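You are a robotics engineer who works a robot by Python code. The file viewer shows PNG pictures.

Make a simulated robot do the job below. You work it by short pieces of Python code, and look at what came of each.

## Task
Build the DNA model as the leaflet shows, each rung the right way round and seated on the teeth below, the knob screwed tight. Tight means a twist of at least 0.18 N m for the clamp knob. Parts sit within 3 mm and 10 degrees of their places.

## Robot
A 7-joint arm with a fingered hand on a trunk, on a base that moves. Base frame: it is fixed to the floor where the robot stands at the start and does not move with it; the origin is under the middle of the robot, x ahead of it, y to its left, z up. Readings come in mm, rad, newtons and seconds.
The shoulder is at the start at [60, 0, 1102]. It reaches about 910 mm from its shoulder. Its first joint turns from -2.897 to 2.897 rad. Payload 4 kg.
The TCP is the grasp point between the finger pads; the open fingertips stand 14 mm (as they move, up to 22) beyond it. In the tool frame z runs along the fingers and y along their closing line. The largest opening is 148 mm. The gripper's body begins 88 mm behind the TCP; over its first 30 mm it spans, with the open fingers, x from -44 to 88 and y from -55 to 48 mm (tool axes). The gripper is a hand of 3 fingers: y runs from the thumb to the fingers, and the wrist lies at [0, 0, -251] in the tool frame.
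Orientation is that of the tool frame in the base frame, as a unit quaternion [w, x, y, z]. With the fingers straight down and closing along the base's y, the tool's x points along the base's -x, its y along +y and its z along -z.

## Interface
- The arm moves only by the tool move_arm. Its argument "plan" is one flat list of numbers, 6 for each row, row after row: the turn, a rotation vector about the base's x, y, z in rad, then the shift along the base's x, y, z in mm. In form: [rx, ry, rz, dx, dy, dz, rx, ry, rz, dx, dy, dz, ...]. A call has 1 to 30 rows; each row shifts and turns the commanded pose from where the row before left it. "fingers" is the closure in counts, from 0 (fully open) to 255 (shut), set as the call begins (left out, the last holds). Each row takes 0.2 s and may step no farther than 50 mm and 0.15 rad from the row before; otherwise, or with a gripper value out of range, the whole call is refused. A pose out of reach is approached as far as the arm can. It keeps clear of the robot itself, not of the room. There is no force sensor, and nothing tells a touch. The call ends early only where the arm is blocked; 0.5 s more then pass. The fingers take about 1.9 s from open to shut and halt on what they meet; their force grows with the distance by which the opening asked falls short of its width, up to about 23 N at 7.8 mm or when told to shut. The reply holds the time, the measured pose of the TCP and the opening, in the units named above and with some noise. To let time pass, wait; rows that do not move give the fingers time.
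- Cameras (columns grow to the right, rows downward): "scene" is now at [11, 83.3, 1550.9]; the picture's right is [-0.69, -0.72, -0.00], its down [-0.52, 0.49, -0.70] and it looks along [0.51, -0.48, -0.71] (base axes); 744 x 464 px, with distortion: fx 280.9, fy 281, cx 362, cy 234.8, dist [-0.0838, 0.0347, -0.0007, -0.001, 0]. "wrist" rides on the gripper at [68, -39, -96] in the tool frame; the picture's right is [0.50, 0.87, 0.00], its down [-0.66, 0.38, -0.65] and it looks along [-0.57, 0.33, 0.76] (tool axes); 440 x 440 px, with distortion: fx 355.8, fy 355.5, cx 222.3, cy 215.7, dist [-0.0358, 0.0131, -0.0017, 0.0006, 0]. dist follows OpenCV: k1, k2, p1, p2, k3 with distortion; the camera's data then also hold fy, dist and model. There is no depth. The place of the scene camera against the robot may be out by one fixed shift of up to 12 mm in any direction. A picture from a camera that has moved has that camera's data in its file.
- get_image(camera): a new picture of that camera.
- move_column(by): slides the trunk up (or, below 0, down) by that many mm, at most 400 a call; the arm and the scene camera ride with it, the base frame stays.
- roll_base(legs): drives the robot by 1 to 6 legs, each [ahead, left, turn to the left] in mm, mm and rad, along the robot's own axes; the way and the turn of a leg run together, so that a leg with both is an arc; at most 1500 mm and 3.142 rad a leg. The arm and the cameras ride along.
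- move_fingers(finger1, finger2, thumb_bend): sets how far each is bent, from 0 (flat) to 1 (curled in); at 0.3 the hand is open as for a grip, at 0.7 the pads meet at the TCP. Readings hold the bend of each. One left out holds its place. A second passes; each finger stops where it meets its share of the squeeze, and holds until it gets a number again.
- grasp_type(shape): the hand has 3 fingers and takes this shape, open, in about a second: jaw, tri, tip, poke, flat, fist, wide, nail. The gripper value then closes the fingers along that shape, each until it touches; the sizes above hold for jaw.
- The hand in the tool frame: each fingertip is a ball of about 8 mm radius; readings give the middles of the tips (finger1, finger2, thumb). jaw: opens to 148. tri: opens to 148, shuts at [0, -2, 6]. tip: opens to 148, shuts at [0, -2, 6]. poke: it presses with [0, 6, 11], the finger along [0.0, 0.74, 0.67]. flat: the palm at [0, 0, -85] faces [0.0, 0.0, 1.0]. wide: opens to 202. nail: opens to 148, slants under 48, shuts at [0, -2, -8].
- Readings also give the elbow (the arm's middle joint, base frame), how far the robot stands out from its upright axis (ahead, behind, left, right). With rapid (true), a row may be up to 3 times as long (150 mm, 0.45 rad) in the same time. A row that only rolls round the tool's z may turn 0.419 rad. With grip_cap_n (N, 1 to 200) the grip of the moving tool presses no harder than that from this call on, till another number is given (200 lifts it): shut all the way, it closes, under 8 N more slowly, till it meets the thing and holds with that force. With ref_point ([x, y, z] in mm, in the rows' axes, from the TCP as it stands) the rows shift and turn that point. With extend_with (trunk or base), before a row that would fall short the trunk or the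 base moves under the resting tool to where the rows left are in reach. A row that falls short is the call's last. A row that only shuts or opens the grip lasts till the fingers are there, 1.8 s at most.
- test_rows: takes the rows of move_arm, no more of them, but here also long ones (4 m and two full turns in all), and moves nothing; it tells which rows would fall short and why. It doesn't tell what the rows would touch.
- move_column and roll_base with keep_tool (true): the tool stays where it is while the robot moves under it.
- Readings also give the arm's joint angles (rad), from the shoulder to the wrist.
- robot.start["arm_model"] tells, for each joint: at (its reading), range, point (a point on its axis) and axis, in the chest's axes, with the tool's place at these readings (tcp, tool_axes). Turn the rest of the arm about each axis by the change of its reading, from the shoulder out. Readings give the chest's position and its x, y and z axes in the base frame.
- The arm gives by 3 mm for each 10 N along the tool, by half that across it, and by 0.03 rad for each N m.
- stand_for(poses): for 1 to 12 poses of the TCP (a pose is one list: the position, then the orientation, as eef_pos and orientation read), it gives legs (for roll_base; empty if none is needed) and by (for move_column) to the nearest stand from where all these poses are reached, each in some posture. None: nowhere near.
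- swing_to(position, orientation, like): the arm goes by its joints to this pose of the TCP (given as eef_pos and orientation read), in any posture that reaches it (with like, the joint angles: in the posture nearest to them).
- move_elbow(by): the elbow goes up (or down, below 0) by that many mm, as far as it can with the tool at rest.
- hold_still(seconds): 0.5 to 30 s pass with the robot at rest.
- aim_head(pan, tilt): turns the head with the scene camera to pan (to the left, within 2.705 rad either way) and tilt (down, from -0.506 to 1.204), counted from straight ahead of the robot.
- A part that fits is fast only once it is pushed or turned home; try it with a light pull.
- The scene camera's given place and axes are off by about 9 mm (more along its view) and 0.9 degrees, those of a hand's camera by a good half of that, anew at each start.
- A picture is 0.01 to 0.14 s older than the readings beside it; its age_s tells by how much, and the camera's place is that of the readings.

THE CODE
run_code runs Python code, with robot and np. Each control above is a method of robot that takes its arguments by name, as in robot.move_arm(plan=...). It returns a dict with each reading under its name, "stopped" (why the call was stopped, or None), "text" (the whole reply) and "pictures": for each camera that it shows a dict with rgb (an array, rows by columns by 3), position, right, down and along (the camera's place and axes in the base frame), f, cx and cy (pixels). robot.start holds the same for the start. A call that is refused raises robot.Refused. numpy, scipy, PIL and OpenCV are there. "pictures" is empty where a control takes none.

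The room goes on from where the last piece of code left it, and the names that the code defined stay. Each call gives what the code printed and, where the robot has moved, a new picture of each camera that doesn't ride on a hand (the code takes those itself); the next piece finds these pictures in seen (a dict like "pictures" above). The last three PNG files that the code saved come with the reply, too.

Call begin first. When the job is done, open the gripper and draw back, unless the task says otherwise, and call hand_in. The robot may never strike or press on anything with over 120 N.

Request:
begin()

```text
The code runs in /workdir/runs/start0.
t: 0.0
eef_pos: [76.3, -296.1, 1116.6]
orientation: [-0.001, 0.001, 1.0, -0.001]
opening: 147.9
shape: jaw
bend: [0.3, 0.3, 0.3]
fingertips: [[70.8, 40.6, 6.7], [-71.5, 41.3, 6.3], [-0.7, -82.1, 5.8]]
joint angles: [0.042, -0.545, -1.07, 2.079, -0.482, 1.37, -2.512]
elbow: [-99.2, -24.9, 1400.0]
trunk travel left (down, up): [-537.0, 53.0]
robot x, y, heading: [2.4, 1.8, -0.001]
stands out: [261.0, 285.0, 329.0, 387.0]
chest position: [-1.2, -0.5, 1102.8]
chest axes: [[1.0, 0.0, 0.0001], [0.0, 1.0, 0.0], [-0.0001, 0.0, 1.0]]
head pan, tilt: [-0.761, 0.796]
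at 0 s; pictures: scene
```

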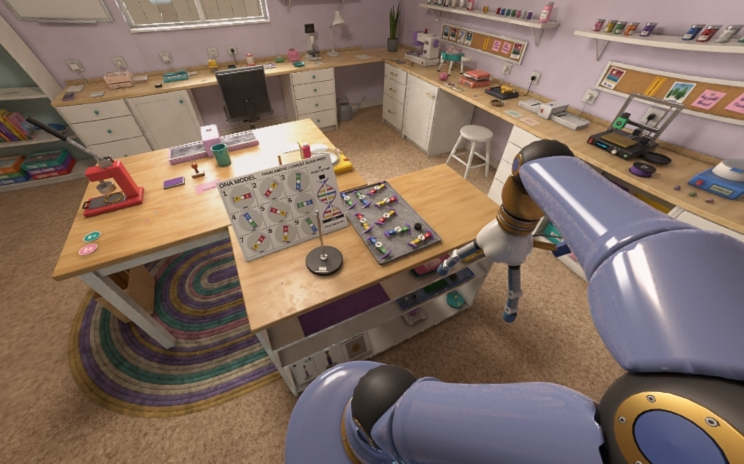

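```python
import numpy as np, cv2, json
from PIL import Image
s=robot.start
for k,v in s.items():
    if k!='pictures': print(k, v)
for k,v in s['pictures'].items():
    print(k,{a:(b if a!='rgb' else b.shape) for a,b in v.items()})
im=s['pictures']['scene']['rgb']
c=im[130:330,200:480]
Image.fromarray(c).resize((1400,1000),Image.LANCZOS).save('a.png')
r=robot.get_image(camera='wrist')
print({a:(b if a!='rgb' else b.shape) for a,b in r['pictures']['wrist'].items()})
Image.fromarray(r['pictures']['wrist']['rgb']).save('b.png')
```

```text
stopped None
text t: 0.0
eef_pos: [76.3, -296.1, 1116.6]
orientation: [-0.001, 0.001, 1.0, -0.001]
opening: 147.9
shape: jaw
bend: [0.3, 0.3, 0.3]
fingertips: [[70.8, 40.6, 6.7], [-71.5, 41.3, 6.3], [-0.7, -82.1, 5.8]]
joint angles: [0.042, -0.545, -1.07, 2.079, -0.482, 1.37, -2.512]
elbow: [-99.2, -24.9, 1400.0]
trunk travel left (down, up): [-537.0, 53.0]
robot x, y, heading: [2.4, 1.8, -0.001]
stands out: [261.0, 285.0, 329.0, 387.0]
chest position: [-1.2, -0.5, 1102.8]
chest axes: [[1.0, 0.0, 0.0001], [0.0, 1.0, 0.0], [-0.0001, 0.0, 1.0]]
head pan, tilt: [-0.761, 0.796]
t 0.0
eef_pos [76.3, -296.1, 1116.6]
orientation [-0.001, 0.001, 1.0, -0.001]
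opening 147.9
shape jaw
bend [0.3, 0.3, 0.3]
fingertips [[70.8, 40.6, 6.7], [-71.5, 41.3, 6.3], [-0.7, -82.1, 5.8]]
joint angles [0.042, -0.545, -1.07, 2.079, -0.482, 1.37, -2.512]
elbow [-99.2, -24.9, 1400.0]
trunk travel left (down, up) [-537.0, 53.0]
robot x, y, heading [2.4, 1.8, -0.001]
stands out [261.0, 285.0, 329.0, 387.0]
chest position [-1.2, -0.5, 1102.8]
chest axes [[1.0, 0.0, 0.0001], [0.0, 1.0, 0.0], [-0.0001, 0.0, 1.0]]
head pan, tilt [-0.761, 0.796]
arm_model {'at': [0.04171, -0.54437, -1.07076, 2.07869, -0.48223, 1.37043, -2.51101], 'range': [[-2.86234, 2.86234], [-1.46608, 2.05949], [-2.56563, 2.56563], [0.03491, 2.56563], [-2.86234, 2.86234], [-2.00713, 2.00713], [-3.00197, 3.00197]], 'point': [[60.1, 0.0, -161.7], [60.1, 0.0, 0.2], [7.9, 2.2, 86.6], [-100.4, -25.4, 297.2], [-50.5, -122.5, 308.3], [76.5, -296.6, 264.6], [76.5, -296.6, 194.6]], 'axis': [[-0.0001, 0.0, -1.0], [0.0417, 0.9991, 0.0], [-0.5174, 0.0216, 0.8555], [0.77, 0.4478, 0.4544], [0.5778, -0.7916, -0.199], [0.8077, 0.5896, 0.0], [0.0, -0.0001, -1.0]], 'slides': [False, False, False, False, False, False, False], 'tcp': [76.5, -296.6, 13.9], 'tool_axes': [[-1.0, 0.0001, 0.0], [0.0001, 1.0, -0.0001], [0.0, -0.0001, -1.0]]}
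scene {'position': array([  11. ,   83.3, 1550.9]), 'right': array([-6.893e-01, -7.245e-01, -1.000e-04]), 'down': array([-0.5173,  0.4922, -0.7001]), 'along': array([ 0.5072, -0.4825, -0.7141]), 'f': 280.9, 'cx': 362.0, 'cy': 234.8, 'fy': 281.0, 'dist': array([-0.0838,  0.0347, -0.0007, -0.001 ,  0.    ]), 'model': 'radial', 'age_s': 0.036, 'rgb': (464, 744, 3)}
wrist {'position': array([   8.2, -335.8, 1212.4]), 'right': array([-0.4982,  0.8671,  0.001 ]), 'down': array([0.6562, 0.3763, 0.654 ]), 'along': array([ 0.5668,  0.3264, -0.7565]), 'f': 355.8, 'cx': 222.3, 'cy': 215.7, 'fy': 355.5, 'dist': array([-0.0358,  0.0131, -0.0017,  0.0006,  0.    ]), 'model': 'radial', 'age_s': 0.049, 'rgb': (440, 440, 3)}
{'position': array([   8.2, -335.8, 1212.4]), 'right': array([-0.4982,  0.8671,  0.001 ]), 'down': array([0.6562, 0.3763, 0.654 ]), 'along': array([ 0.5668,  0.3264, -0.7565]), 'f': 355.8, 'cx': 222.3, 'cy': 215.7, 'fy': 355.5, 'dist': array([-0.0358,  0.0131, -0.0017,  0.0006,  0.    ]), 'model': 'radial', 'age_s': 0.049, 'rgb': (440, 440, 3)}
at 0 s; pictures: a.png, b.png
```

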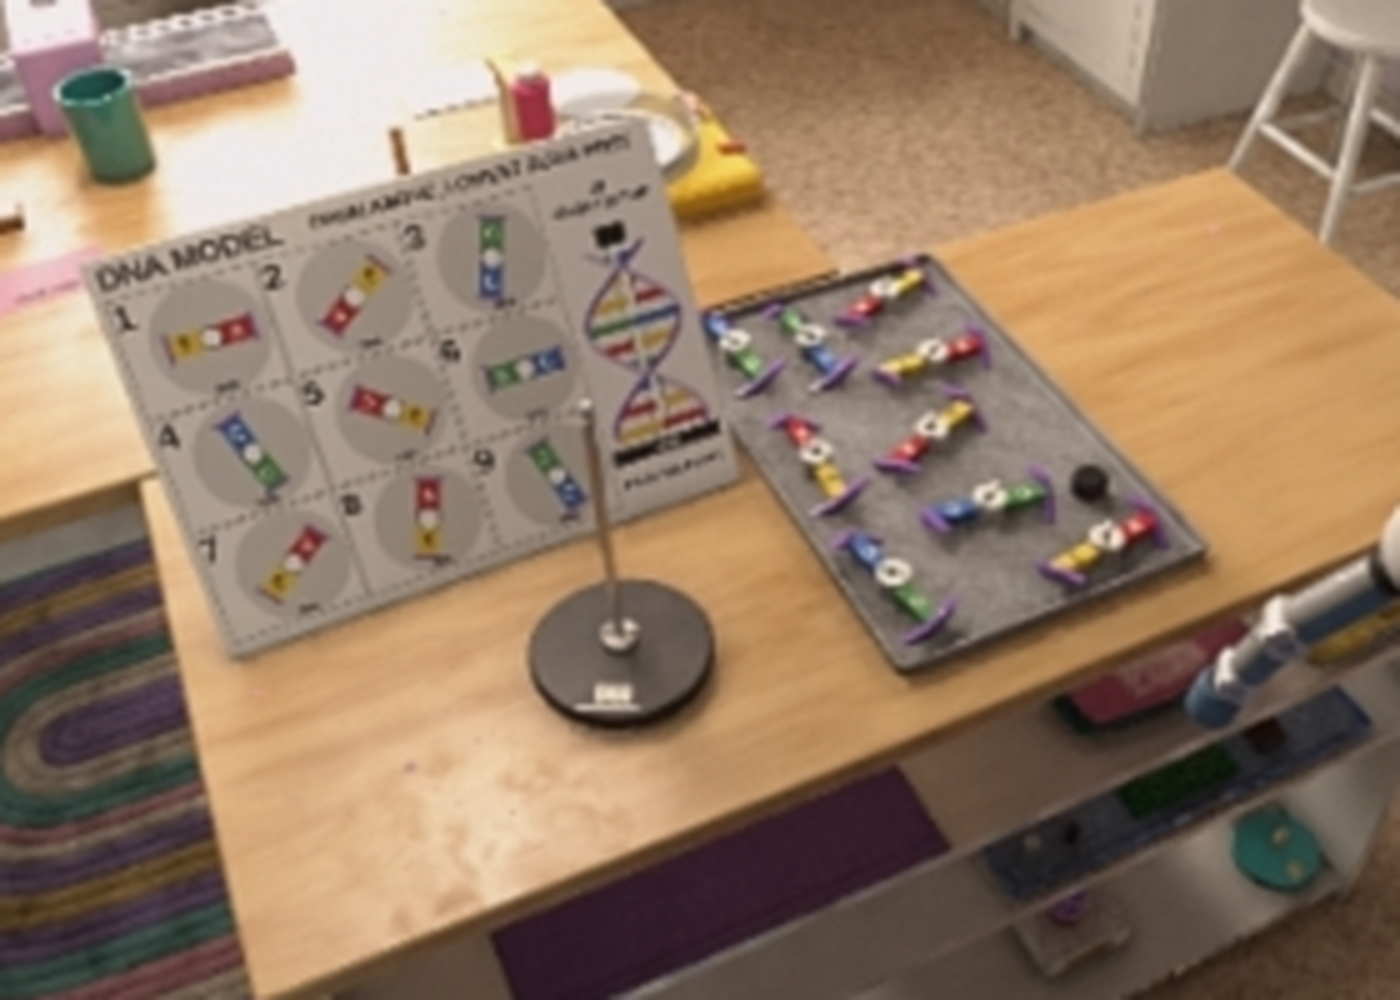

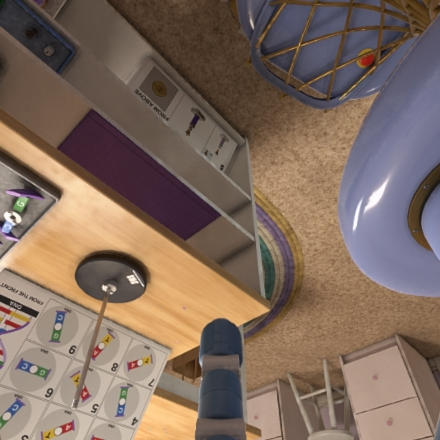

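```python
from scipy.spatial.transform import Rotation as Rot
np.set_printoptions(precision=2,suppress=True,linewidth=160)
def Kof(p): return np.array([[p['f'],0,p['cx']],[0,p['fy'],p['cy']],[0,0,1.]])
def Rof(p):
    M=np.stack([p['right'],p['down'],p['along']],1).astype(float)
    u,_,vt=np.linalg.svd(M); return u@vt
def ray(p,uv):
    n=cv2.undistortPointsIter(np.array([[uv]],float),Kof(p),np.array(p['dist'],float),None,None,(3,50,1e-9))[0,0]
    d=Rof(p)@np.array([n[0],n[1],1]); return np.array(p['position'],float),d/np.linalg.norm(d)
def onz(p,uv,z):
    o,d=ray(p,uv); return o+d*(z-o[2])/d[2]
def proj(p,X):
    X=np.atleast_2d(np.array(X,float)); Xc=(X-p['position'])@Rof(p)
    uv,_=cv2.projectPoints(Xc,np.zeros(3),np.zeros(3),Kof(p),np.array(p['dist'],float)); return uv[:,0]
def tri(obs):
    A=np.zeros((3,3));b=np.zeros(3)
    for p,uv in obs:
        o,d=ray(p,uv);M=np.eye(3)-np.outer(d,d);A+=M;b+=M@o
    X=np.linalg.solve(A,b)
    return X,[np.round(proj(p,X)[0]-uv,1) for p,uv in obs]
S0=s['pictures']['scene'];W0=r['pictures']['wrist']
print(tri([(S0,(324,256.5)),(W0,(107,287))]))
print(tri([(S0,(317.5,211.5)),(W0,(75,406))]))
print('corner',tri([(S0,(252,330)),(W0,(271,305))]))
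X,_=tri([(S0,(252,330)),(W0,(271,305))])
for n,uv in dict(FL=(252,330),BL=(228,226),BR=(445,164),FR=(500,207),tray1=(381,265),tray2=(441,240),tray3=(385,181),leafL=(247,261),leafR=(348,228)).items(): print(n,onz(S0,uv,X[2]))
```

```text
(array([ 558.56, -256.03,  807.95]), [array([ 0.1, -1.6]), array([ 2.5, -1.9])])
(array([ 552.26, -253.39, 1016.96]), [array([ 0.3, -1.4]), array([ 2.6, -2.2])])
corner (array([501.  ,  64.96, 773.87]), [array([0. , 0.1]), array([-0.1,  0.1])])
FL [501.42  64.8  773.87]
BL [974.52 -81.52 773.87]
BR [  638.95 -1113.49   773.87]
FR [ 268.79 -998.17  773.87]
tray1 [ 409.46 -387.78  773.87]
tray2 [ 333.98 -641.8   773.87]
tray3 [ 748.27 -770.19  773.87]
leafL [752.05 -51.58 773.87]
leafR [ 628.62 -427.54  773.87]
at 0 s; pictures: none, as the robot has not moved
```

```python
r=robot.aim_head(pan=-1.6,tilt=1.0)
print(r['text'])
Image.fromarray(robot.get_image(camera='scene')['pictures']['scene']['rgb']).save('a.png')
r=robot.aim_head(pan=0.0,tilt=1.0)
```

```text
t: 1.6
eef_pos: [76.4, -296.2, 1116.6]
orientation: [-0.001, 0.001, 1.0, -0.001]
opening: 147.9
shape: jaw
bend: [0.3, 0.3, 0.3]
fingertips: [[70.8, 40.6, 6.7], [-71.5, 41.3, 6.3], [-0.7, -82.1, 5.8]]
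joint angles: [0.042, -0.545, -1.07, 2.079, -0.482, 1.37, -2.512]
elbow: [-99.2, -24.9, 1400.0]
trunk travel left (down, up): [-537.0, 53.0]
robot x, y, heading: [2.4, 1.8, -0.001]
stands out: [261.0, 285.0, 284.0, 387.0]
chest position: [-1.2, -0.5, 1102.8]
chest axes: [[1.0, 0.0, 0.0001], [0.0, 1.0, 0.0], [-0.0001, 0.0, 1.0]]
head pan, tilt: [-1.599, 1.002]
at 4 s; pictures: scene, a.png
```

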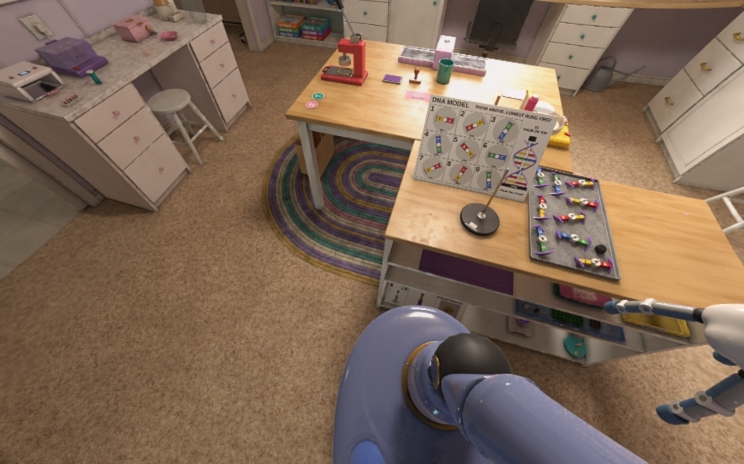

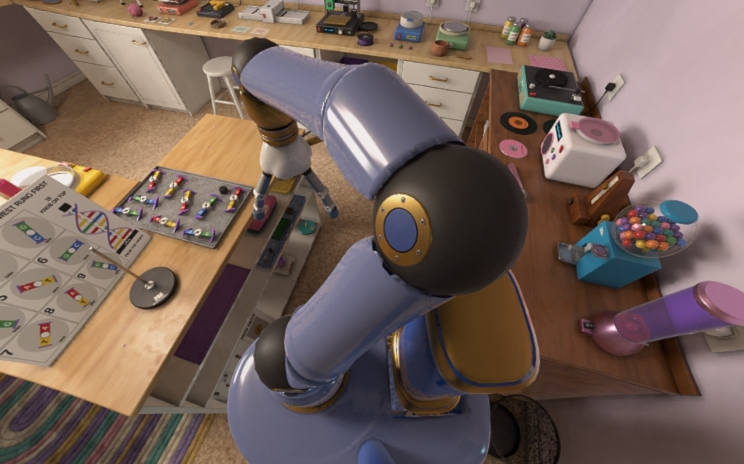

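```python
r=robot.roll_base(legs=[[100,0,0],[0,0,-0.215],[40,-290,0]])
print(r['text'])
r=robot.aim_head(pan=0.0,tilt=0.95)
```

```text
t: 7.7
eef_pos: [83.5, -605.1, 1116.2]
orientation: [0.0, 0.109, 0.994, 0.0]
opening: 147.9
shape: jaw
bend: [0.3, 0.3, 0.3]
fingertips: [[70.8, 40.6, 6.7], [-71.5, 41.3, 6.3], [-0.7, -82.1, 5.8]]
joint angles: [0.042, -0.545, -1.072, 2.079, -0.482, 1.37, -2.512]
elbow: [-30.6, -299.6, 1399.0]
trunk travel left (down, up): [-537.0, 53.0]
robot x, y, heading: [75.9, -297.5, -0.218]
stands out: [261.0, 318.0, 329.0, 387.0]
chest position: [73.5, -297.7, 1101.8]
chest axes: [[0.9763, -0.2165, 0.0001], [0.2165, 0.9763, -0.0002], [-0.0001, 0.0002, 1.0]]
head pan, tilt: [-0.002, 1.002]
at 9 s; pictures: scene
```

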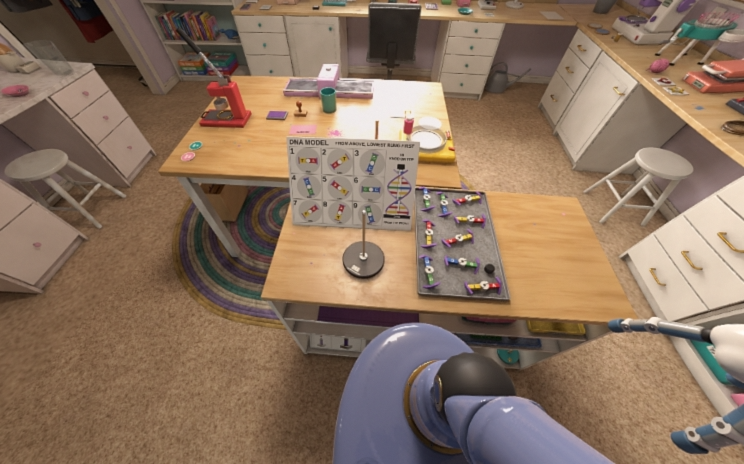

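```python
S1=seen['scene']
print({a:b for a,b in S1.items() if a!='rgb'})
print(tri([(S0,(324,256.5)),(S1,(363,256))]))
print(tri([(S0,(252,330)),(S1,(262,296))]))
print(tri([(S0,(317.5,211.5)),(S1,(363.5,209))]))
for n,uv in dict(FL=(262,296),FR=(630,323),BR=(577,196),tray1=(418,295),tray2=(509,300),tray3=(487,189),tray4=(417,188),leafL=(294,225),leafR=(414,229)).items(): print(n,onz(S1,uv,780))
Image.fromarray(S1['rgb'][125:325,260:540]).resize((1400,1000),Image.LANCZOS).save('a.png')
```

```text
{'position': array([ 133.1, -156.3, 1536.5]), 'right': array([-0.22, -0.98,  0.  ]), 'down': array([-0.79,  0.18, -0.58]), 'along': array([ 0.57, -0.13, -0.81]), 'f': 280.9, 'cx': 362.0, 'cy': 234.8, 'fy': 281.0, 'dist': array([-0.08,  0.03, -0.  , -0.  ,  0.  ]), 'model': 'radial', 'age_s': 0.033}
(array([ 571.13, -259.17,  789.6 ]), [array([-0.9, -0.6]), array([0.7, 1.1])])
(array([527.24,  65.38, 740.35]), [array([-1.1, -0.8]), array([0.7, 1.2])])
(array([ 579.44, -262.96,  995.68]), [array([-1.9, -1.7]), array([1.3, 2.7])])
FL [511.78  56.26 780.  ]
FR [ 197.34 -947.17  780.  ]
BR [  660.49 -1122.9    780.  ]
tray1 [ 417.72 -385.59  780.  ]
tray2 [ 341.4 -640.5  780. ]
tray3 [ 768.04 -788.24  780.  ]
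tray4 [ 829.12 -524.58  780.  ]
leafL [752.36 -56.48 780.  ]
leafR [ 647.18 -450.46  780.  ]
at 9 s; pictures: a.png
```

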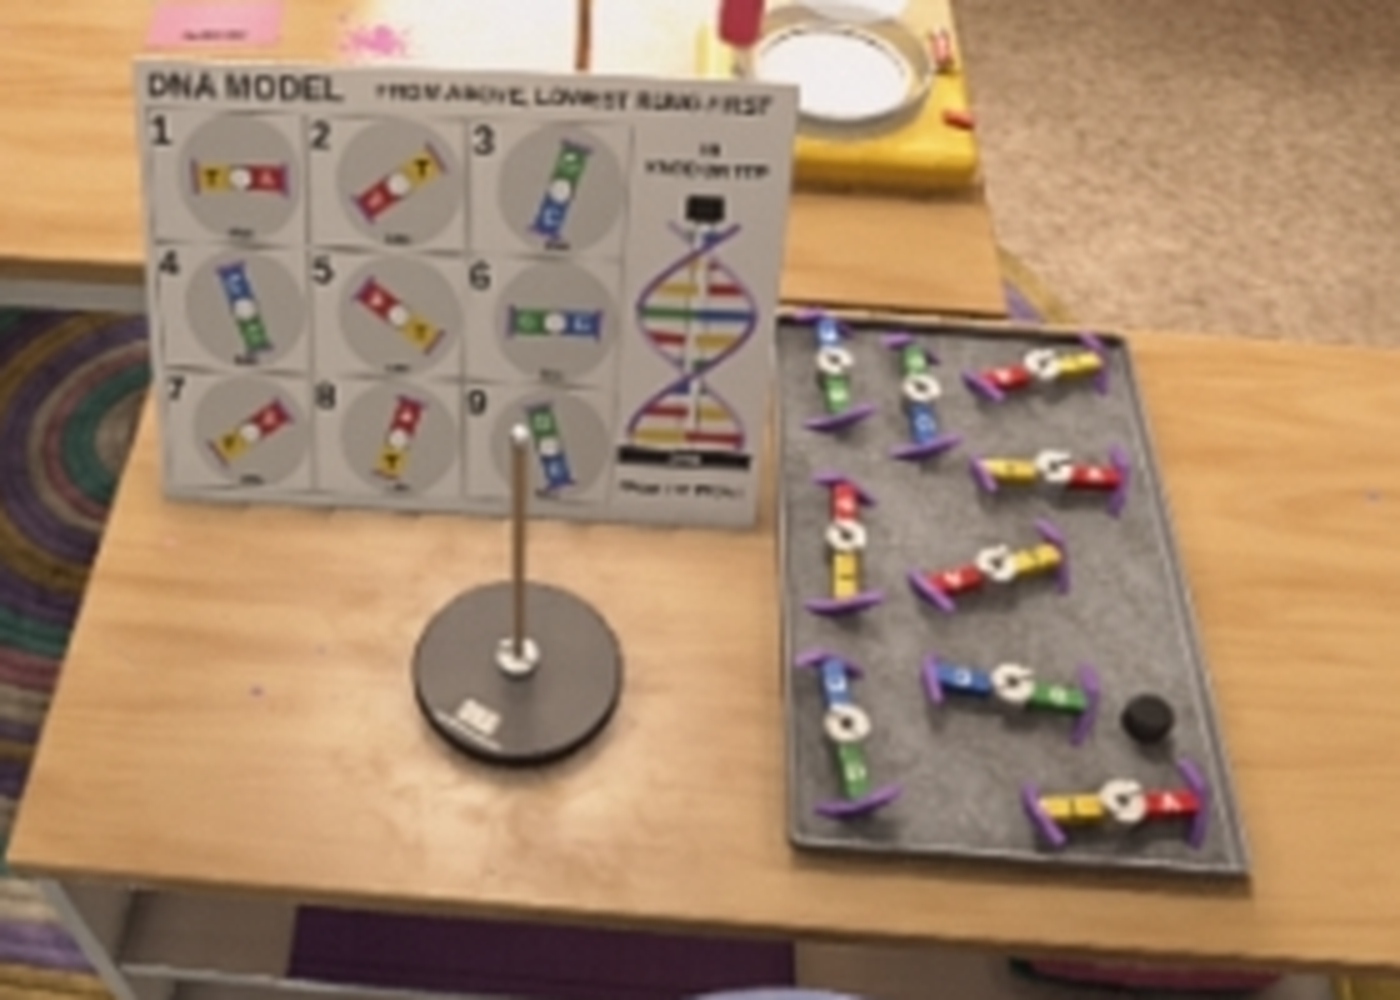

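```python
print(tri([(S0,(216.5,182)),(S1,(287,137))]))
print(tri([(S0,(329,154)),(S1,(420,142))]))
print(tri([(S0,(247,261)),(S1,(293,224.5))]))
print(tri([(S0,(348,228)),(S1,(411,229.5))]))
last=r
def upd(r):
    global last
    last=r
    if r.get('stopped'): print('STOPPED',r['stopped'])
    return r
def q2R(q): return Rot.from_quat([q[1],q[2],q[3],q[0]])
def R2q(R):
    q=R.as_quat(); return [float(q[3]),float(q[0]),float(q[1]),float(q[2])]
def cur(): return np.array(last['eef_pos'],float),q2R(last['orientation'])
D0=Rot.from_matrix(np.diag([-1.,1,-1]))
def Rz(d): return Rot.from_euler('z',d,degrees=True)
def down(yaw): return Rz(yaw)*D0
def yawof(R):
    y=R.apply([0,1,0]); return np.degrees(np.arctan2(-y[0],y[1]))
def rows_to(p0,R0,p1,R1,mm=30,rad=0.12,rv=None):
    if rv is None: rv=(R1*R0.inv()).as_rotvec()
    d=np.array(p1,float)-p0
    n=int(max(1,np.ceil(np.linalg.norm(d)/mm),np.ceil(np.linalg.norm(rv)/rad)))
    return [list(rv/n)+list(d/n)]*n
def run_rows(rows,**kw):
    for i in range(0,len(rows),30):
        r=upd(robot.move_arm(plan=[float(x) for row in rows[i:i+30] for x in row],**kw))
        if r.get('stopped'): break
    return r
def goto(p,R=None,mm=30,rad=0.12,rv=None,**kw):
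    p0,R0=cur()
    if R is None: R=R0
    r=run_rows(rows_to(p0,R0,p,R,mm,rad,rv),**kw)
    p1,R1=cur()
    print('at',p1,'err',p1-np.array(p),'rot err deg',np.degrees((R1*R.inv()).as_rotvec()),'q',last['joint angles'],'open',last['opening'])
    return r
def test(p,R,rv=None):
    p0,R0=cur()
    rows=rows_to(p0,R0,p,R,100,0.3,rv)
    print(robot.test_rows(plan=[float(x) for row in rows for x in row])['text'])
CAMP=np.array([68,-39,-96.]);CAMD=np.array([-0.5668,0.3264,0.7565])
def pose_cam(campos,R): return np.array(campos)-R.apply(CAMP)
def snap(name=None,scale=2,rot=True):
    r=upd(robot.get_image(camera='wrist')); p=r['pictures']['wrist']
    p['tcp'],p['R']=cur()
    if name:
        im=Image.fromarray(p['rgb']).resize((440*scale,440*scale),Image.LANCZOS)
        (im.rotate(180) if rot else im).save(name)
    return p
r=robot.get_image(camera='wrist'); print(r.keys()); print(r['text'])
```

```text
(array([ 897.64,  -93.03, 1023.03]), [array([-0.3, -0.3]), array([0.2, 0.4])])
(array([ 793.25, -485.09, 1013.72]), [array([-0.7, -0.8]), array([0.5, 1.2])])
(array([763.51, -52.45, 765.75]), [array([-0.6, -0.5]), array([0.4, 0.7])])
(array([ 682.54, -464.88,  716.53]), [array([-1.4, -0.9]), array([1. , 1.7])])
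dict_keys(['stopped', 'text', 'taken', 'pictures'])
taken
at 9 s; pictures: none, as the robot has not moved
```

```python
last=robot.hold_still(seconds=0.5)
def snap(name=None,scale=2,rot=True):
    r=robot.get_image(camera='wrist'); p=r['pictures']['wrist']
    p['tcp'],p['R']=cur()
    if name:
        im=Image.fromarray(p['rgb']).resize((440*scale,440*scale),Image.LANCZOS)
        (im.rotate(180) if rot else im).save(name)
    return p
R=down(-45)
P=pose_cam([500,-200,1190],R);print(P)
test(P,R)
```

```text
[ 575.66 -220.51 1094.  ]
every row is in reach
fingertips at the last pose, as now bent (base frame): [[555.0, -141.0, 1088.0], [656.0, -241.0, 1088.0], [519.0, -278.0, 1088.0]]
at 9 s; pictures: scene
```

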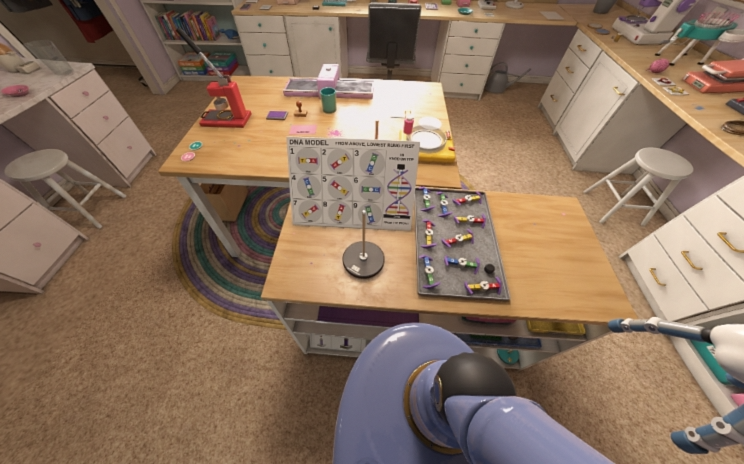

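```python
goto([400,-520,1116],down(-30),mm=40)
goto(P,R,mm=40)
W1=snap('a.png')
```

```text
at [ 401.7 -521.2 1115.1] err [ 1.7 -1.2 -0.9] rot err deg [ 0.22 -0.06  0.34] q [-0.143, -0.042, -0.569, 1.946, -0.021, 1.23, -1.688] open 147.9
at [ 573.3 -216.  1093.4] err [-2.36  4.51 -0.6 ] rot err deg [-0.06  0.15 -0.43] q [-0.543, 0.302, -0.141, 1.597, 0.042, 1.25, -0.604] open 147.9
at 14 s; pictures: scene, a.png
```

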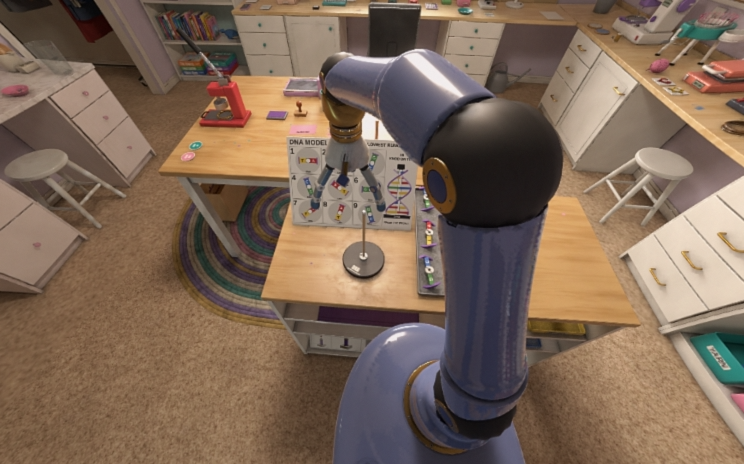

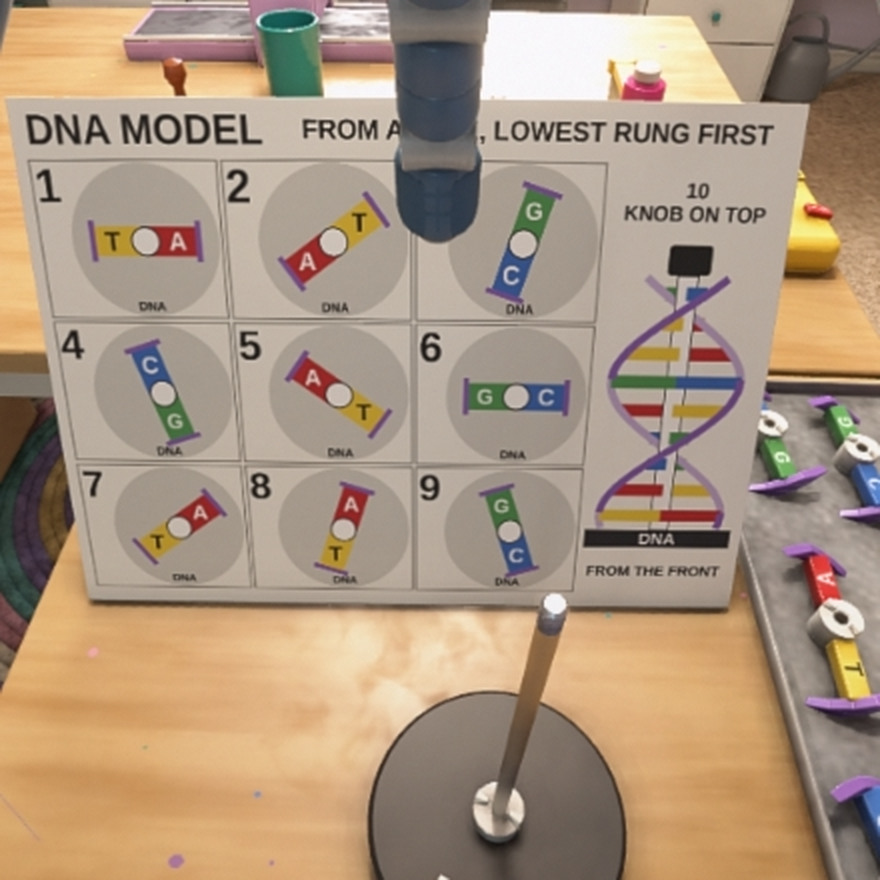

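```python
for i in range(3):
    upd(robot.hold_still(seconds=0.5)); print(last['eef_pos'],last['orientation'],last['robot x, y, heading'],last['chest position'])
W1=snap()
print({a:b for a,b in W1.items() if a!='rgb'})
print(W1['position'].tolist(),W1['right'].tolist(),W1['down'].tolist(),W1['along'].tolist())
def crop(p,box,name,scale=6,rot=True):
    # box in raw px: x0,y0,x1,y1
    x0,y0,x1,y1=box
    im=Image.fromarray(p['rgb'][y0:y1,x0:x1]).resize(((x1-x0)*scale,(y1-y0)*scale),Image.BICUBIC)
    (im.rotate(180) if rot else im).save(name)
crop(W1,(110,0,270,160),'a.png')
```

```text
[574.9, -217.4, 1093.8] [0.0, 0.386, 0.922, -0.001] [75.9, -297.1, -0.218] [73.7, -297.4, 1101.8]
[574.9, -217.4, 1093.8] [-0.001, 0.386, 0.922, -0.001] [75.9, -297.2, -0.218] [73.7, -297.4, 1101.8]
[574.9, -217.4, 1093.8] [-0.001, 0.386, 0.922, -0.001] [75.9, -297.2, -0.218] [73.7, -297.4, 1101.8]
{'position': array([ 497.5, -197.3, 1189. ]), 'right': array([ 0.26,  0.96, -0.  ]), 'down': array([ 0.73, -0.2 ,  0.65]), 'along': array([ 0.63, -0.17, -0.76]), 'f': 355.8, 'cx': 222.3, 'cy': 215.7, 'fy': 355.5, 'dist': array([-0.04,  0.01, -0.  ,  0.  ,  0.  ]), 'model': 'radial', 'age_s': 0.029, 'tcp': array([ 574.9, -217.4, 1093.8]), 'R': Rotation.from_matrix(array([[-0.7 ,  0.71, -0.  ],
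                            [ 0.71,  0.7 , -0.  ],
                            [ 0.  , -0.  , -1.  ]]))}
[497.5, -197.3, 1189.0] [0.2638, 0.9646, -0.0025] [0.7312, -0.1983, 0.6526] [0.6291, -0.174, -0.7576]
at 16 s; pictures: scene, a.png
```

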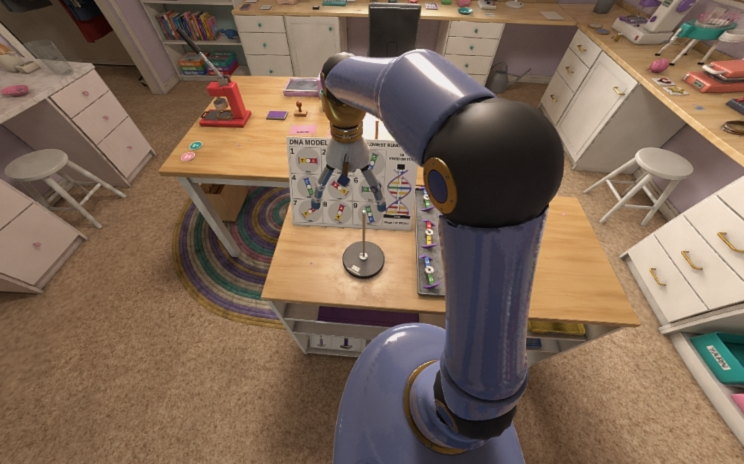

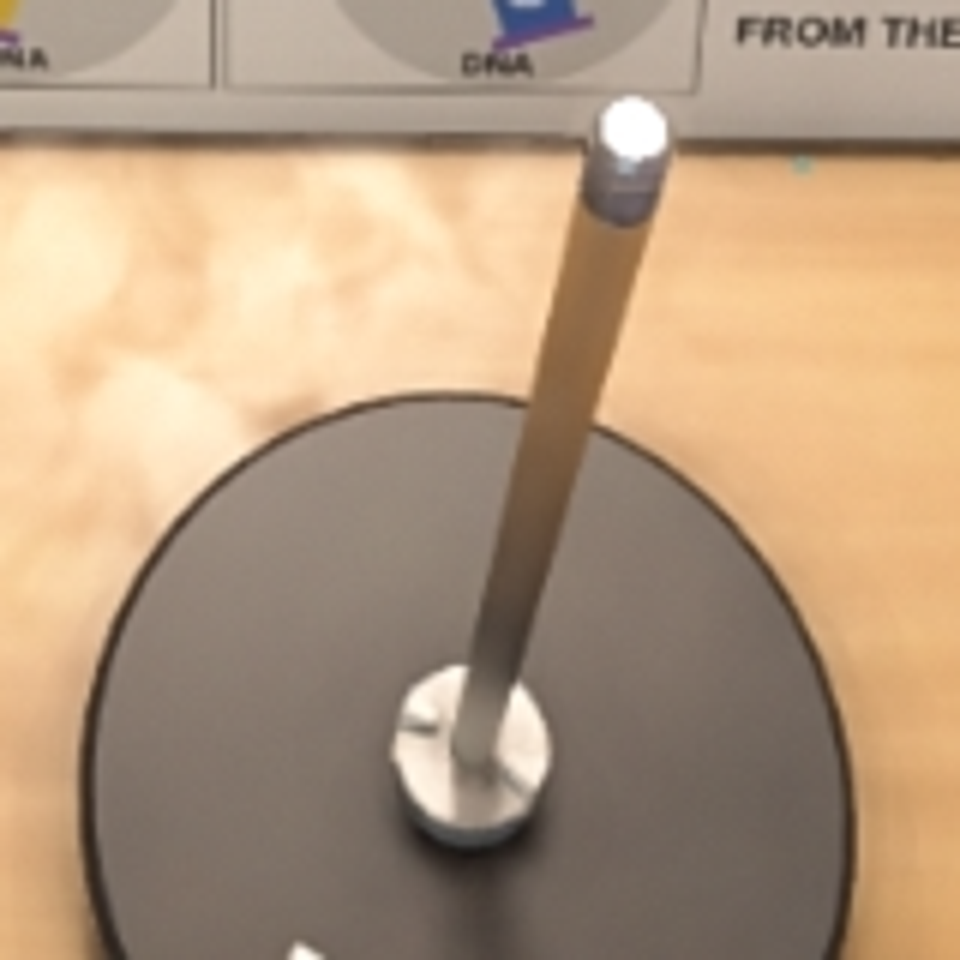

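```python
def settle(t=0.5): return upd(robot.hold_still(seconds=t))
def go(p,R=None,mm=30,rad=0.12,rv=None,fix=0,tol=0.4,quiet=False,**kw):
    p0,R0=cur(); p=np.array(p,float)
    if R is None: R=R0
    rows=rows_to(p0,R0,p,R,mm,rad,rv)
    r=run_rows(rows+[[0]*6],**kw)
    if r.get('stopped'): print(r['text']); return r
    settle()
    for i in range(fix):
        p1,R1=cur(); e=p-p1; er=(R*R1.inv()).as_rotvec()
        if np.linalg.norm(e)<tol and np.linalg.norm(er)<0.004: break
        run_rows([list(er)+list(e),[0]*6]); settle()
    p1,R1=cur()
    if not quiet: print('at',p1,'err',p1-p,'rot err',np.degrees((R1*R.inv()).as_rotvec()),'q',last['joint angles'],'open',last['opening'])
    return r
ROD=np.array([560.,-256])
def viewpose(target_xy,yaw,dist,camz):
    R=down(yaw); d=R.apply(CAMD)[:2]; d/=np.linalg.norm(d)
    c=np.r_[np.array(target_xy)-dist*d,camz]
    return pose_cam(c,R),R
V=[]
for yaw in [-45,-90,-135,-180,-225]:
    P,R=viewpose(ROD,yaw,170,1165)
    go(P,R,mm=35); V.append(snap())
def sheet(ps,name,cols=3,scale=1.0,rot=True):
    ims=[(p['rgb'] if isinstance(p,dict) else p) for p in ps]
    ims=[np.rot90(i,2) if rot else i for i in ims]
    h,w=ims[0].shape[:2]; rows=(len(ims)+cols-1)//cols
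    S=np.zeros((rows*h,cols*w,3),np.uint8)
    for i,m in enumerate(ims): S[i//cols*h:(i//cols+1)*h,i%cols*w:(i%cols+1)*w]=m
    Image.fromarray(S).resize((int(S.shape[1]*scale),int(S.shape[0]*scale)),Image.LANCZOS).save(name)
sheet(V,'a.png',3,1.2)
```

```text
at [ 469.5 -234.8 1070.5] err [-2.   -2.48  1.5 ] rot err [-0.26 -0.02  0.08] q [-0.565, 0.017, -0.122, 2.033, 0.0, 1.091, -0.562] open 147.9
at [ 516.5 -175.6 1067.2] err [ 2.34  1.08 -1.8 ] rot err [ 0.   -0.32  0.32] q [-0.653, 0.188, -0.105, 1.834, 0.017, 1.115, 0.319] open 147.9
at [ 584.2 -167.5 1071.6] err [0.52 0.   2.6 ] rot err [ 0.06  0.15 -0.23] q [-0.726, 0.387, -0.267, 1.553, 0.11, 1.216, 1.011] open 147.9
at [ 638.6 -211.1 1066.9] err [-0.72 -0.94 -2.1 ] rot err [0.   0.   0.11] q [-0.686, 0.541, -0.415, 1.358, 0.218, 1.288, 1.613] open 147.9
at [ 650.1 -278.7 1070.2] err [1.6  0.98 1.2 ] rot err [ 0.17 -0.19 -0.03] q [-0.654, 0.572, -0.585, 1.346, 0.316, 1.311, 2.204] open 147.9
at 27 s; pictures: scene, a.png
```

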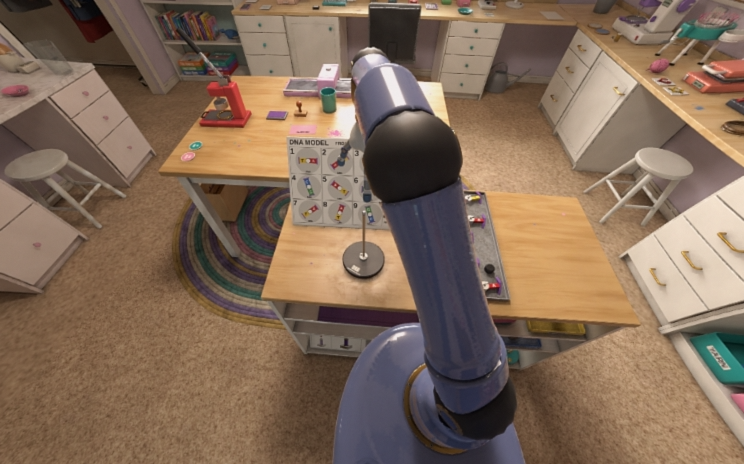

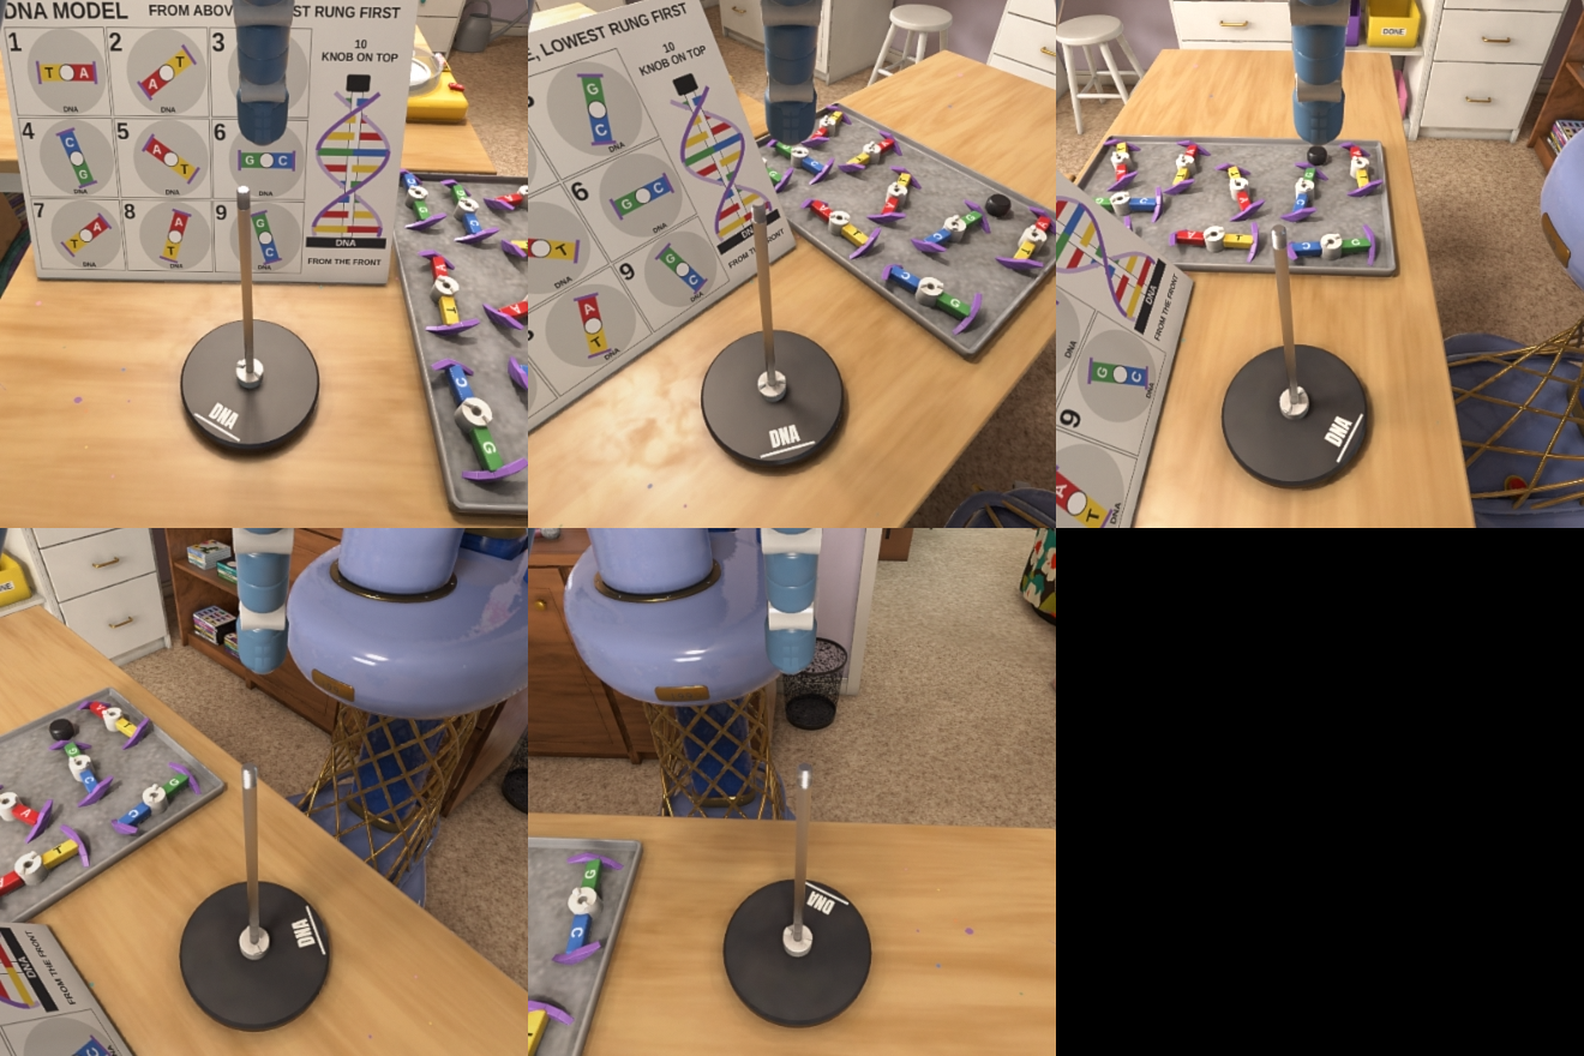

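```python
for yaw in [-150,-70,0,45,85]:
    P,R=viewpose(ROD,yaw,150 if yaw<-10 else 170,1165)
    go(P,R,mm=35); V.append(snap())
def tiltpose(campos,yaw,dep):
    # camera at campos, azimuth as for yaw, depression dep degrees
    R=down(yaw); rt=R.apply([0.4982,0.8671,0])  # picture right
    d=R.apply(CAMD); cur_dep=np.degrees(np.arcsin(-d[2]))
    ax=np.cross(d,[0,0,-1.]); ax/=np.linalg.norm(ax)
    R2=Rot.from_rotvec(ax*np.radians(dep-cur_dep))*R
    return pose_cam(campos,R2),R2
for c,yaw,dep in [([500,-290,1200],0,72),([500,-200,1200],-75,75),([560,-170,1200],-120,75)]:
    P,R=tiltpose(c,yaw,dep); print(P)
    go(P,R,mm=35); V.append(snap())
sheet(V[5:],'a.png',4,0.9)
```

```text
at [ 594.7 -193.8 1071.9] err [-1.06  0.15  2.9 ] rot err [-0.38 -0.34 -0.45] q [-0.733, 0.401, -0.349, 1.545, 0.134, 1.216, 1.199] open 147.9
at [ 505.  -210.  1067.6] err [-0.11  0.01 -1.4 ] rot err [0.01 0.41 0.2 ] q [-0.607, 0.138, -0.136, 1.897, 0.023, 1.115, -0.11] open 147.9
at [ 480.4 -301.8 1064.6] err [-0.28  0.04 -4.4 ] rot err [ 0.11 -0.11  0.34] q [-0.405, 0.028, -0.168, 2.037, 0.007, 1.077, -1.559] open 147.9
at [ 536.5 -344.7 1072. ] err [ 0.18 -0.2   3.  ] rot err [-0.3   0.12 -0.33] q [-0.279, 0.185, -0.159, 1.822, 0.028, 1.138, -2.459] open 147.9
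at [ 597.6 -340.  1068.5] err [-1.15 -0.99 -0.5 ] rot err [ 0.32 -0.18  0.06] q [0.108, 0.372, 0.34, 1.597, -0.126, 1.194, -3.019] open 147.9
[ 530.38 -272.67 1081.1 ]
at [ 533.6 -270.6 1082.5] err [3.22 2.07 1.4 ] rot err [0.13 0.07 0.2 ] q [-0.307, 0.442, 0.124, 1.489, -0.171, 1.595, -1.335] open 147.9
[ 520.18 -220.42 1079.43]
at [ 518.6 -221.4 1078.7] err [-1.58 -0.98 -0.73] rot err [ 0.07 -0.31 -0.24] q [-0.272, 0.358, -0.038, 1.639, 0.337, 1.471, -0.332] open 147.9
[ 559.83 -198.7  1079.43]
at [ 559.9 -197.9 1078.7] err [ 0.07  0.8  -0.73] rot err [ 0.2   0.27 -0.07] q [-0.321, 0.267, -0.113, 1.772, 0.531, 1.169, 0.291] open 147.9
at 50 s; pictures: scene, a.png
```

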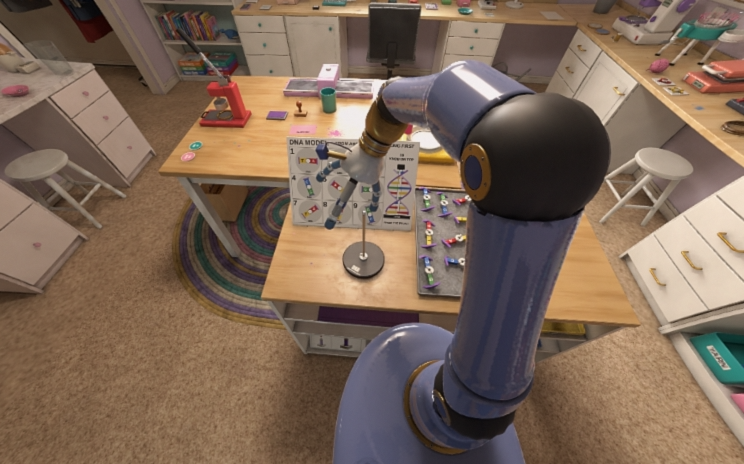

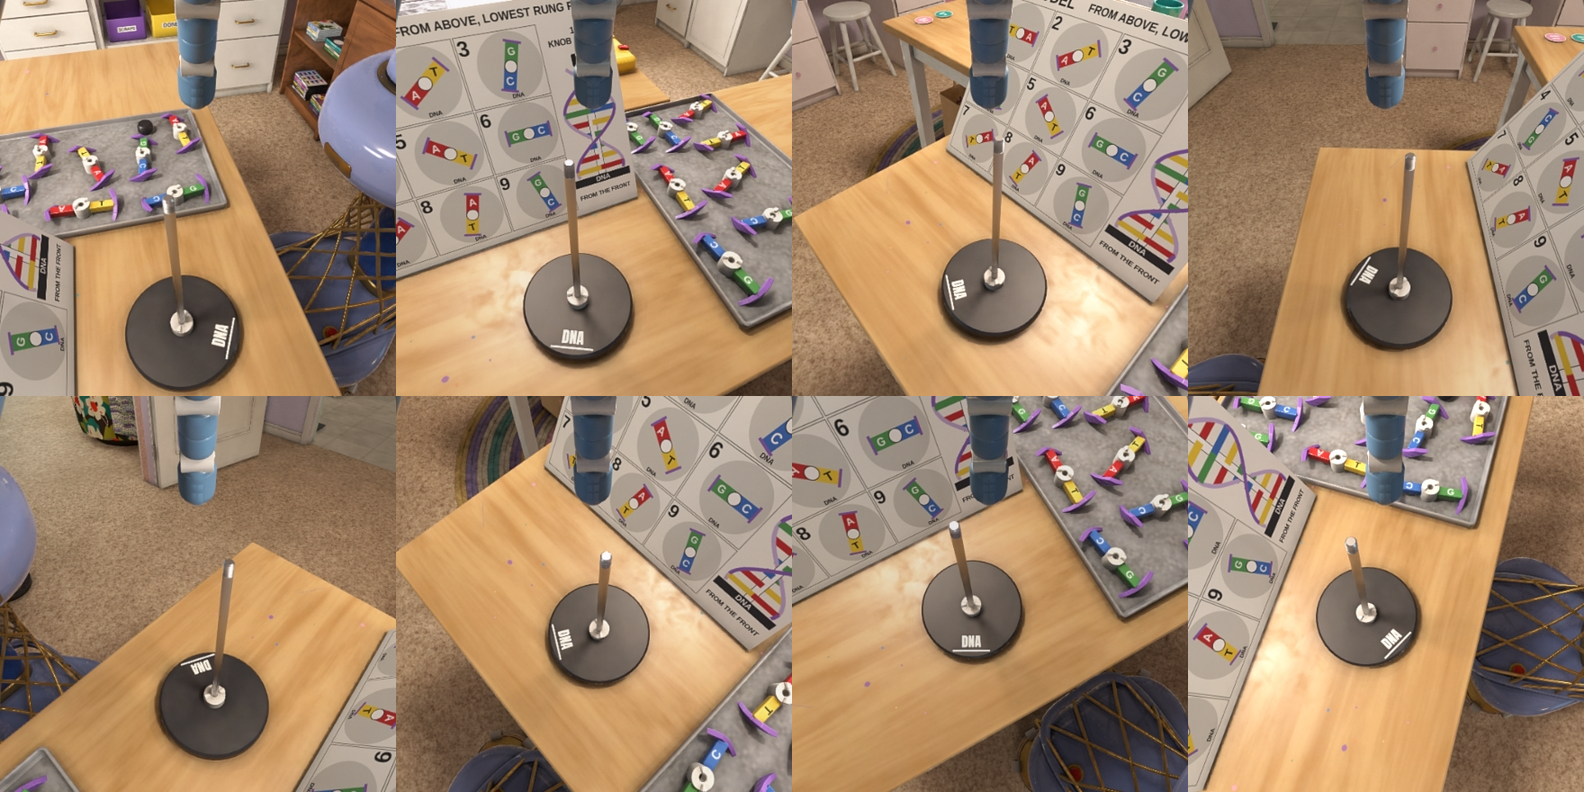

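```python
from scipy.optimize import least_squares
import itertools,time
VV=[W1]+V
sift=cv2.SIFT_create(contrastThreshold=0.02,enable_precise_upscale=True) if 'enable_precise_upscale' in cv2.SIFT_create.__doc__ else cv2.SIFT_create(contrastThreshold=0.02)
print(cv2.__version__,'enable_precise_upscale' in cv2.SIFT_create.__doc__)
def feats(p):
    g=cv2.cvtColor(p['rgb'],cv2.COLOR_RGB2GRAY)
    m=np.full(g.shape,255,np.uint8); m[315:,185:260]=0
    k,d=sift.detectAndCompute(g,m)
    uv=np.array([x.pt for x in k]); d=np.sqrt(d/d.sum(1,keepdims=True))
    n=cv2.undistortPointsIter(uv[:,None],Kof(p),p['dist'],None,None,(3,50,1e-9))[:,0]
    return uv,n,d
def pairs(ps):
    F=[feats(p) for p in ps]; M=[]
    for i,j in itertools.combinations(range(len(ps)),2):
        s=F[i][2]@F[j][2].T; b=s.argmax(1); a=s.argmax(0)
        ss=np.sort(s,1); d1=np.sqrt(2-2*ss[:,-1]+1e-6); d2=np.sqrt(2-2*ss[:,-2]+1e-6)
        for k in np.where((a[b]==np.arange(len(b)))&(d1<0.8*d2))[0]:
            M.append((i,j,*F[i][1][k],*F[j][1][b[k]]))
    return np.array(M)
M=pairs(VV); print(len(M))
def mounted(ps,x,dv=None):
    # x: cam-frame rotvec (mrad) and shift (mm)
    Rs=[];Ps=[]
    for i,p in enumerate(ps):
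        R0=Rof(p); R=R0@Rot.from_rotvec(x[:3]*1e-3).as_matrix(); P=p['position']+R0@x[3:6]
        if dv is not None: R=Rot.from_rotvec(dv[i,:3]*1e-3).as_matrix()@R; P=P+dv[i,3:]
        Rs.append(R);Ps.append(P)
    return np.array(Rs),np.array(Ps)
def epi(ps,M,x,dv=None,full=False):
    Rs,Ps=mounted(ps,x,dv); i=M[:,0].astype(int); j=M[:,1].astype(int)
    a=np.einsum('nij,nj->ni',Rs[i],np.c_[M[:,2:4],np.ones(len(M))]); b=np.einsum('nij,nj->ni',Rs[j],np.c_[M[:,4:6],np.ones(len(M))])
    t=Ps[j]-Ps[i]; e=np.einsum('ni,ni->n',np.cross(a,b),t)
    la=np.einsum('nji,nj->ni',Rs[i],np.cross(b,t))[:,:2]; lb=np.einsum('nji,nj->ni',Rs[j],np.cross(t,a))[:,:2]
    res=355.7*e/np.sqrt((la**2).sum(1)+(lb**2).sum(1))
    if not full: return res
    n=np.cross(a,b); s=np.einsum('ni,ni->n',np.cross(t,b),n)/(n**2).sum(1)
    return res,Ps[i]+a*s[:,None],s
e,X,sd=epi(VV,M,np.zeros(6),full=True)
ok=(abs(e)<10)&(sd>100)&(sd<1500); print(ok.sum(),np.median(abs(e[ok])))
M1=M[ok]
f=least_squares(lambda x:epi(VV,M1,x),np.zeros(6),loss='cauchy',f_scale=0.7); print(f.x,np.median(abs(f.fun)))
M2=M1[abs(f.fun)<3]
n=len(VV)
def fun(z):
    dv=z[6:].reshape(n,6); e=epi(VV,M2,z[:6],dv)/0.3
    e=np.sign(e)*np.sqrt(2*np.log1p(e**2/2))
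    return np.r_[e,(dv[:,:3]/1.0).ravel(),(dv[:,3:]/0.3).ravel()]
g=least_squares(fun,np.r_[f.x,np.zeros(6*n)]); print(g.x[:6]); print(g.x[6:].reshape(n,6))
print(np.median(abs(epi(VV,M2,g.x[:6],g.x[6:].reshape(n,6)))))
print(np.sqrt(np.diag(np.linalg.inv(g.jac.T@g.jac)))[:6])
```

```text
4.12.0 True
11695
8912 0.7343374239881229
[ 2.13 -1.77  4.4   1.26 -2.96  5.94] 0.3419165415816593
[-0.11 -2.13  3.11  1.53 -3.71  5.65]
[[-0.24 -0.03 -1.83 -0.14  0.1   0.1 ]
 [-1.09  0.37 -0.32  0.06  0.12 -0.53]
 [ 0.86 -0.2  -0.15  0.39 -0.64 -0.42]
 [-0.83 -0.54  0.36  0.99  0.61  0.24]
 [ 0.06 -0.93  0.65  0.1   0.48 -0.27]
 [-0.25 -0.35  0.82 -0.27 -0.19 -0.46]
 [-0.62  0.51  0.24 -0.15 -0.4   0.55]
 [ 0.37  0.83 -0.69 -0.42 -0.35  0.57]
 [-0.81 -0.05 -0.28 -0.53 -0.13 -0.4 ]
 [ 0.66  0.05  0.76  0.52  0.16  0.36]
 [ 0.65  1.2   1.55 -0.33  0.11  0.27]
 [-0.34 -0.83 -0.08  0.07  0.16 -0.66]
 [ 1.13  0.56 -1.2  -0.04 -0.27 -0.14]
 [-0.58  0.6   0.45 -0.25  0.24  0.8 ]]
0.1225382607709987
[0.35 0.81 1.08 0.21 0.32 0.81]
at 50 s; pictures: none, as the robot has not moved
```

```python
XM=g.x[:6].copy(); DV=g.x[6:].reshape(n,6)
def corr(p,dv=None):
    q=dict(p); Rs,Ps=mounted([p],XM,None if dv is None else dv[None])
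    q['right'],q['down'],q['along']=Rs[0].T; q['position']=Ps[0]; q['raw']=p
    return q
VC=[corr(p,DV[i]) for i,p in enumerate(VV)]
e,X,sd=epi(VV,M2,XM,DV,full=True)
k=(abs(e)<0.3)&(X[:,0]>450)&(X[:,0]<720)&(X[:,1]>-380)&(X[:,1]<30)&(X[:,2]>740)&(X[:,2]<830)
h,b=np.histogram(X[k,2],np.arange(760,830,1.)); print([(int(x),int(y)) for x,y in zip(b,h) if y>2])
def snap(name=None,scale=2,rot=True):
    r=robot.get_image(camera='wrist'); p=r['pictures']['wrist']
    p['tcp'],p['R']=cur(); p=corr(p)
    if name:
        im=Image.fromarray(p['rgb']).resize((440*scale,440*scale),Image.LANCZOS)
        (im.rotate(180) if rot else im).save(name)
    return p
def patch(p,X,half=24,scale=8,marks=None):
    u,v=proj(p,X)[0]; 
    A=np.array([[-1/scale,0,u+half],[0,-1/scale,v+half]])
    im=cv2.warpAffine(p['rgb'],A,(2*half*scale,2*half*scale),flags=cv2.INTER_CUBIC|cv2.WARP_INVERSE_MAP)
    if marks is not None:
        for m in proj(p,marks):
            cv2.circle(im,(int(round((u+half-m[0])*scale)),int(round((v+half-m[1])*scale))),1,(0,255,0),-1)
    return im
# rod top from rough picks (rotated sheet px /1.2)
picks=[(1,(243,189)),(2,(759-528,208)),(3,(1278-1056,229)),(4,(249,767-528)),(5,(805-528,768-528))]
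RT,res=tri([(VC[i],(439-u/1.2,439-v/1.2)) for i,(u,v) in picks]); print(RT,res)
sheet([patch(p,RT,20,7,[RT]) for p in VC],'a.png',5,rot=False)
```

```text
[(760, 4), (761, 3), (762, 6), (763, 27), (764, 3), (765, 5), (766, 3), (769, 6), (771, 5), (776, 5), (777, 5), (778, 7), (779, 16), (780, 132), (781, 534), (782, 80), (783, 30), (784, 10), (785, 8), (786, 15), (787, 4), (788, 4), (789, 8), (790, 19), (791, 45), (792, 33), (793, 24), (794, 40), (795, 19), (797, 10), (798, 4), (799, 53), (800, 29), (801, 3), (803, 3), (804, 5), (805, 4), (806, 3), (807, 5), (808, 30), (809, 34), (810, 35), (811, 10), (812, 5), (813, 6), (814, 8), (816, 9), (817, 27), (818, 16), (819, 16), (820, 8), (821, 3), (826, 3), (828, 35)]
[ 580.75 -252.93 1005.65] [array([ 0.1, -1.9]), array([0.6, 3.1]), array([-0.5, -0.7]), array([-0.4, -0.7]), array([0.1, 0.2])]
at 50 s; pictures: a.png
```

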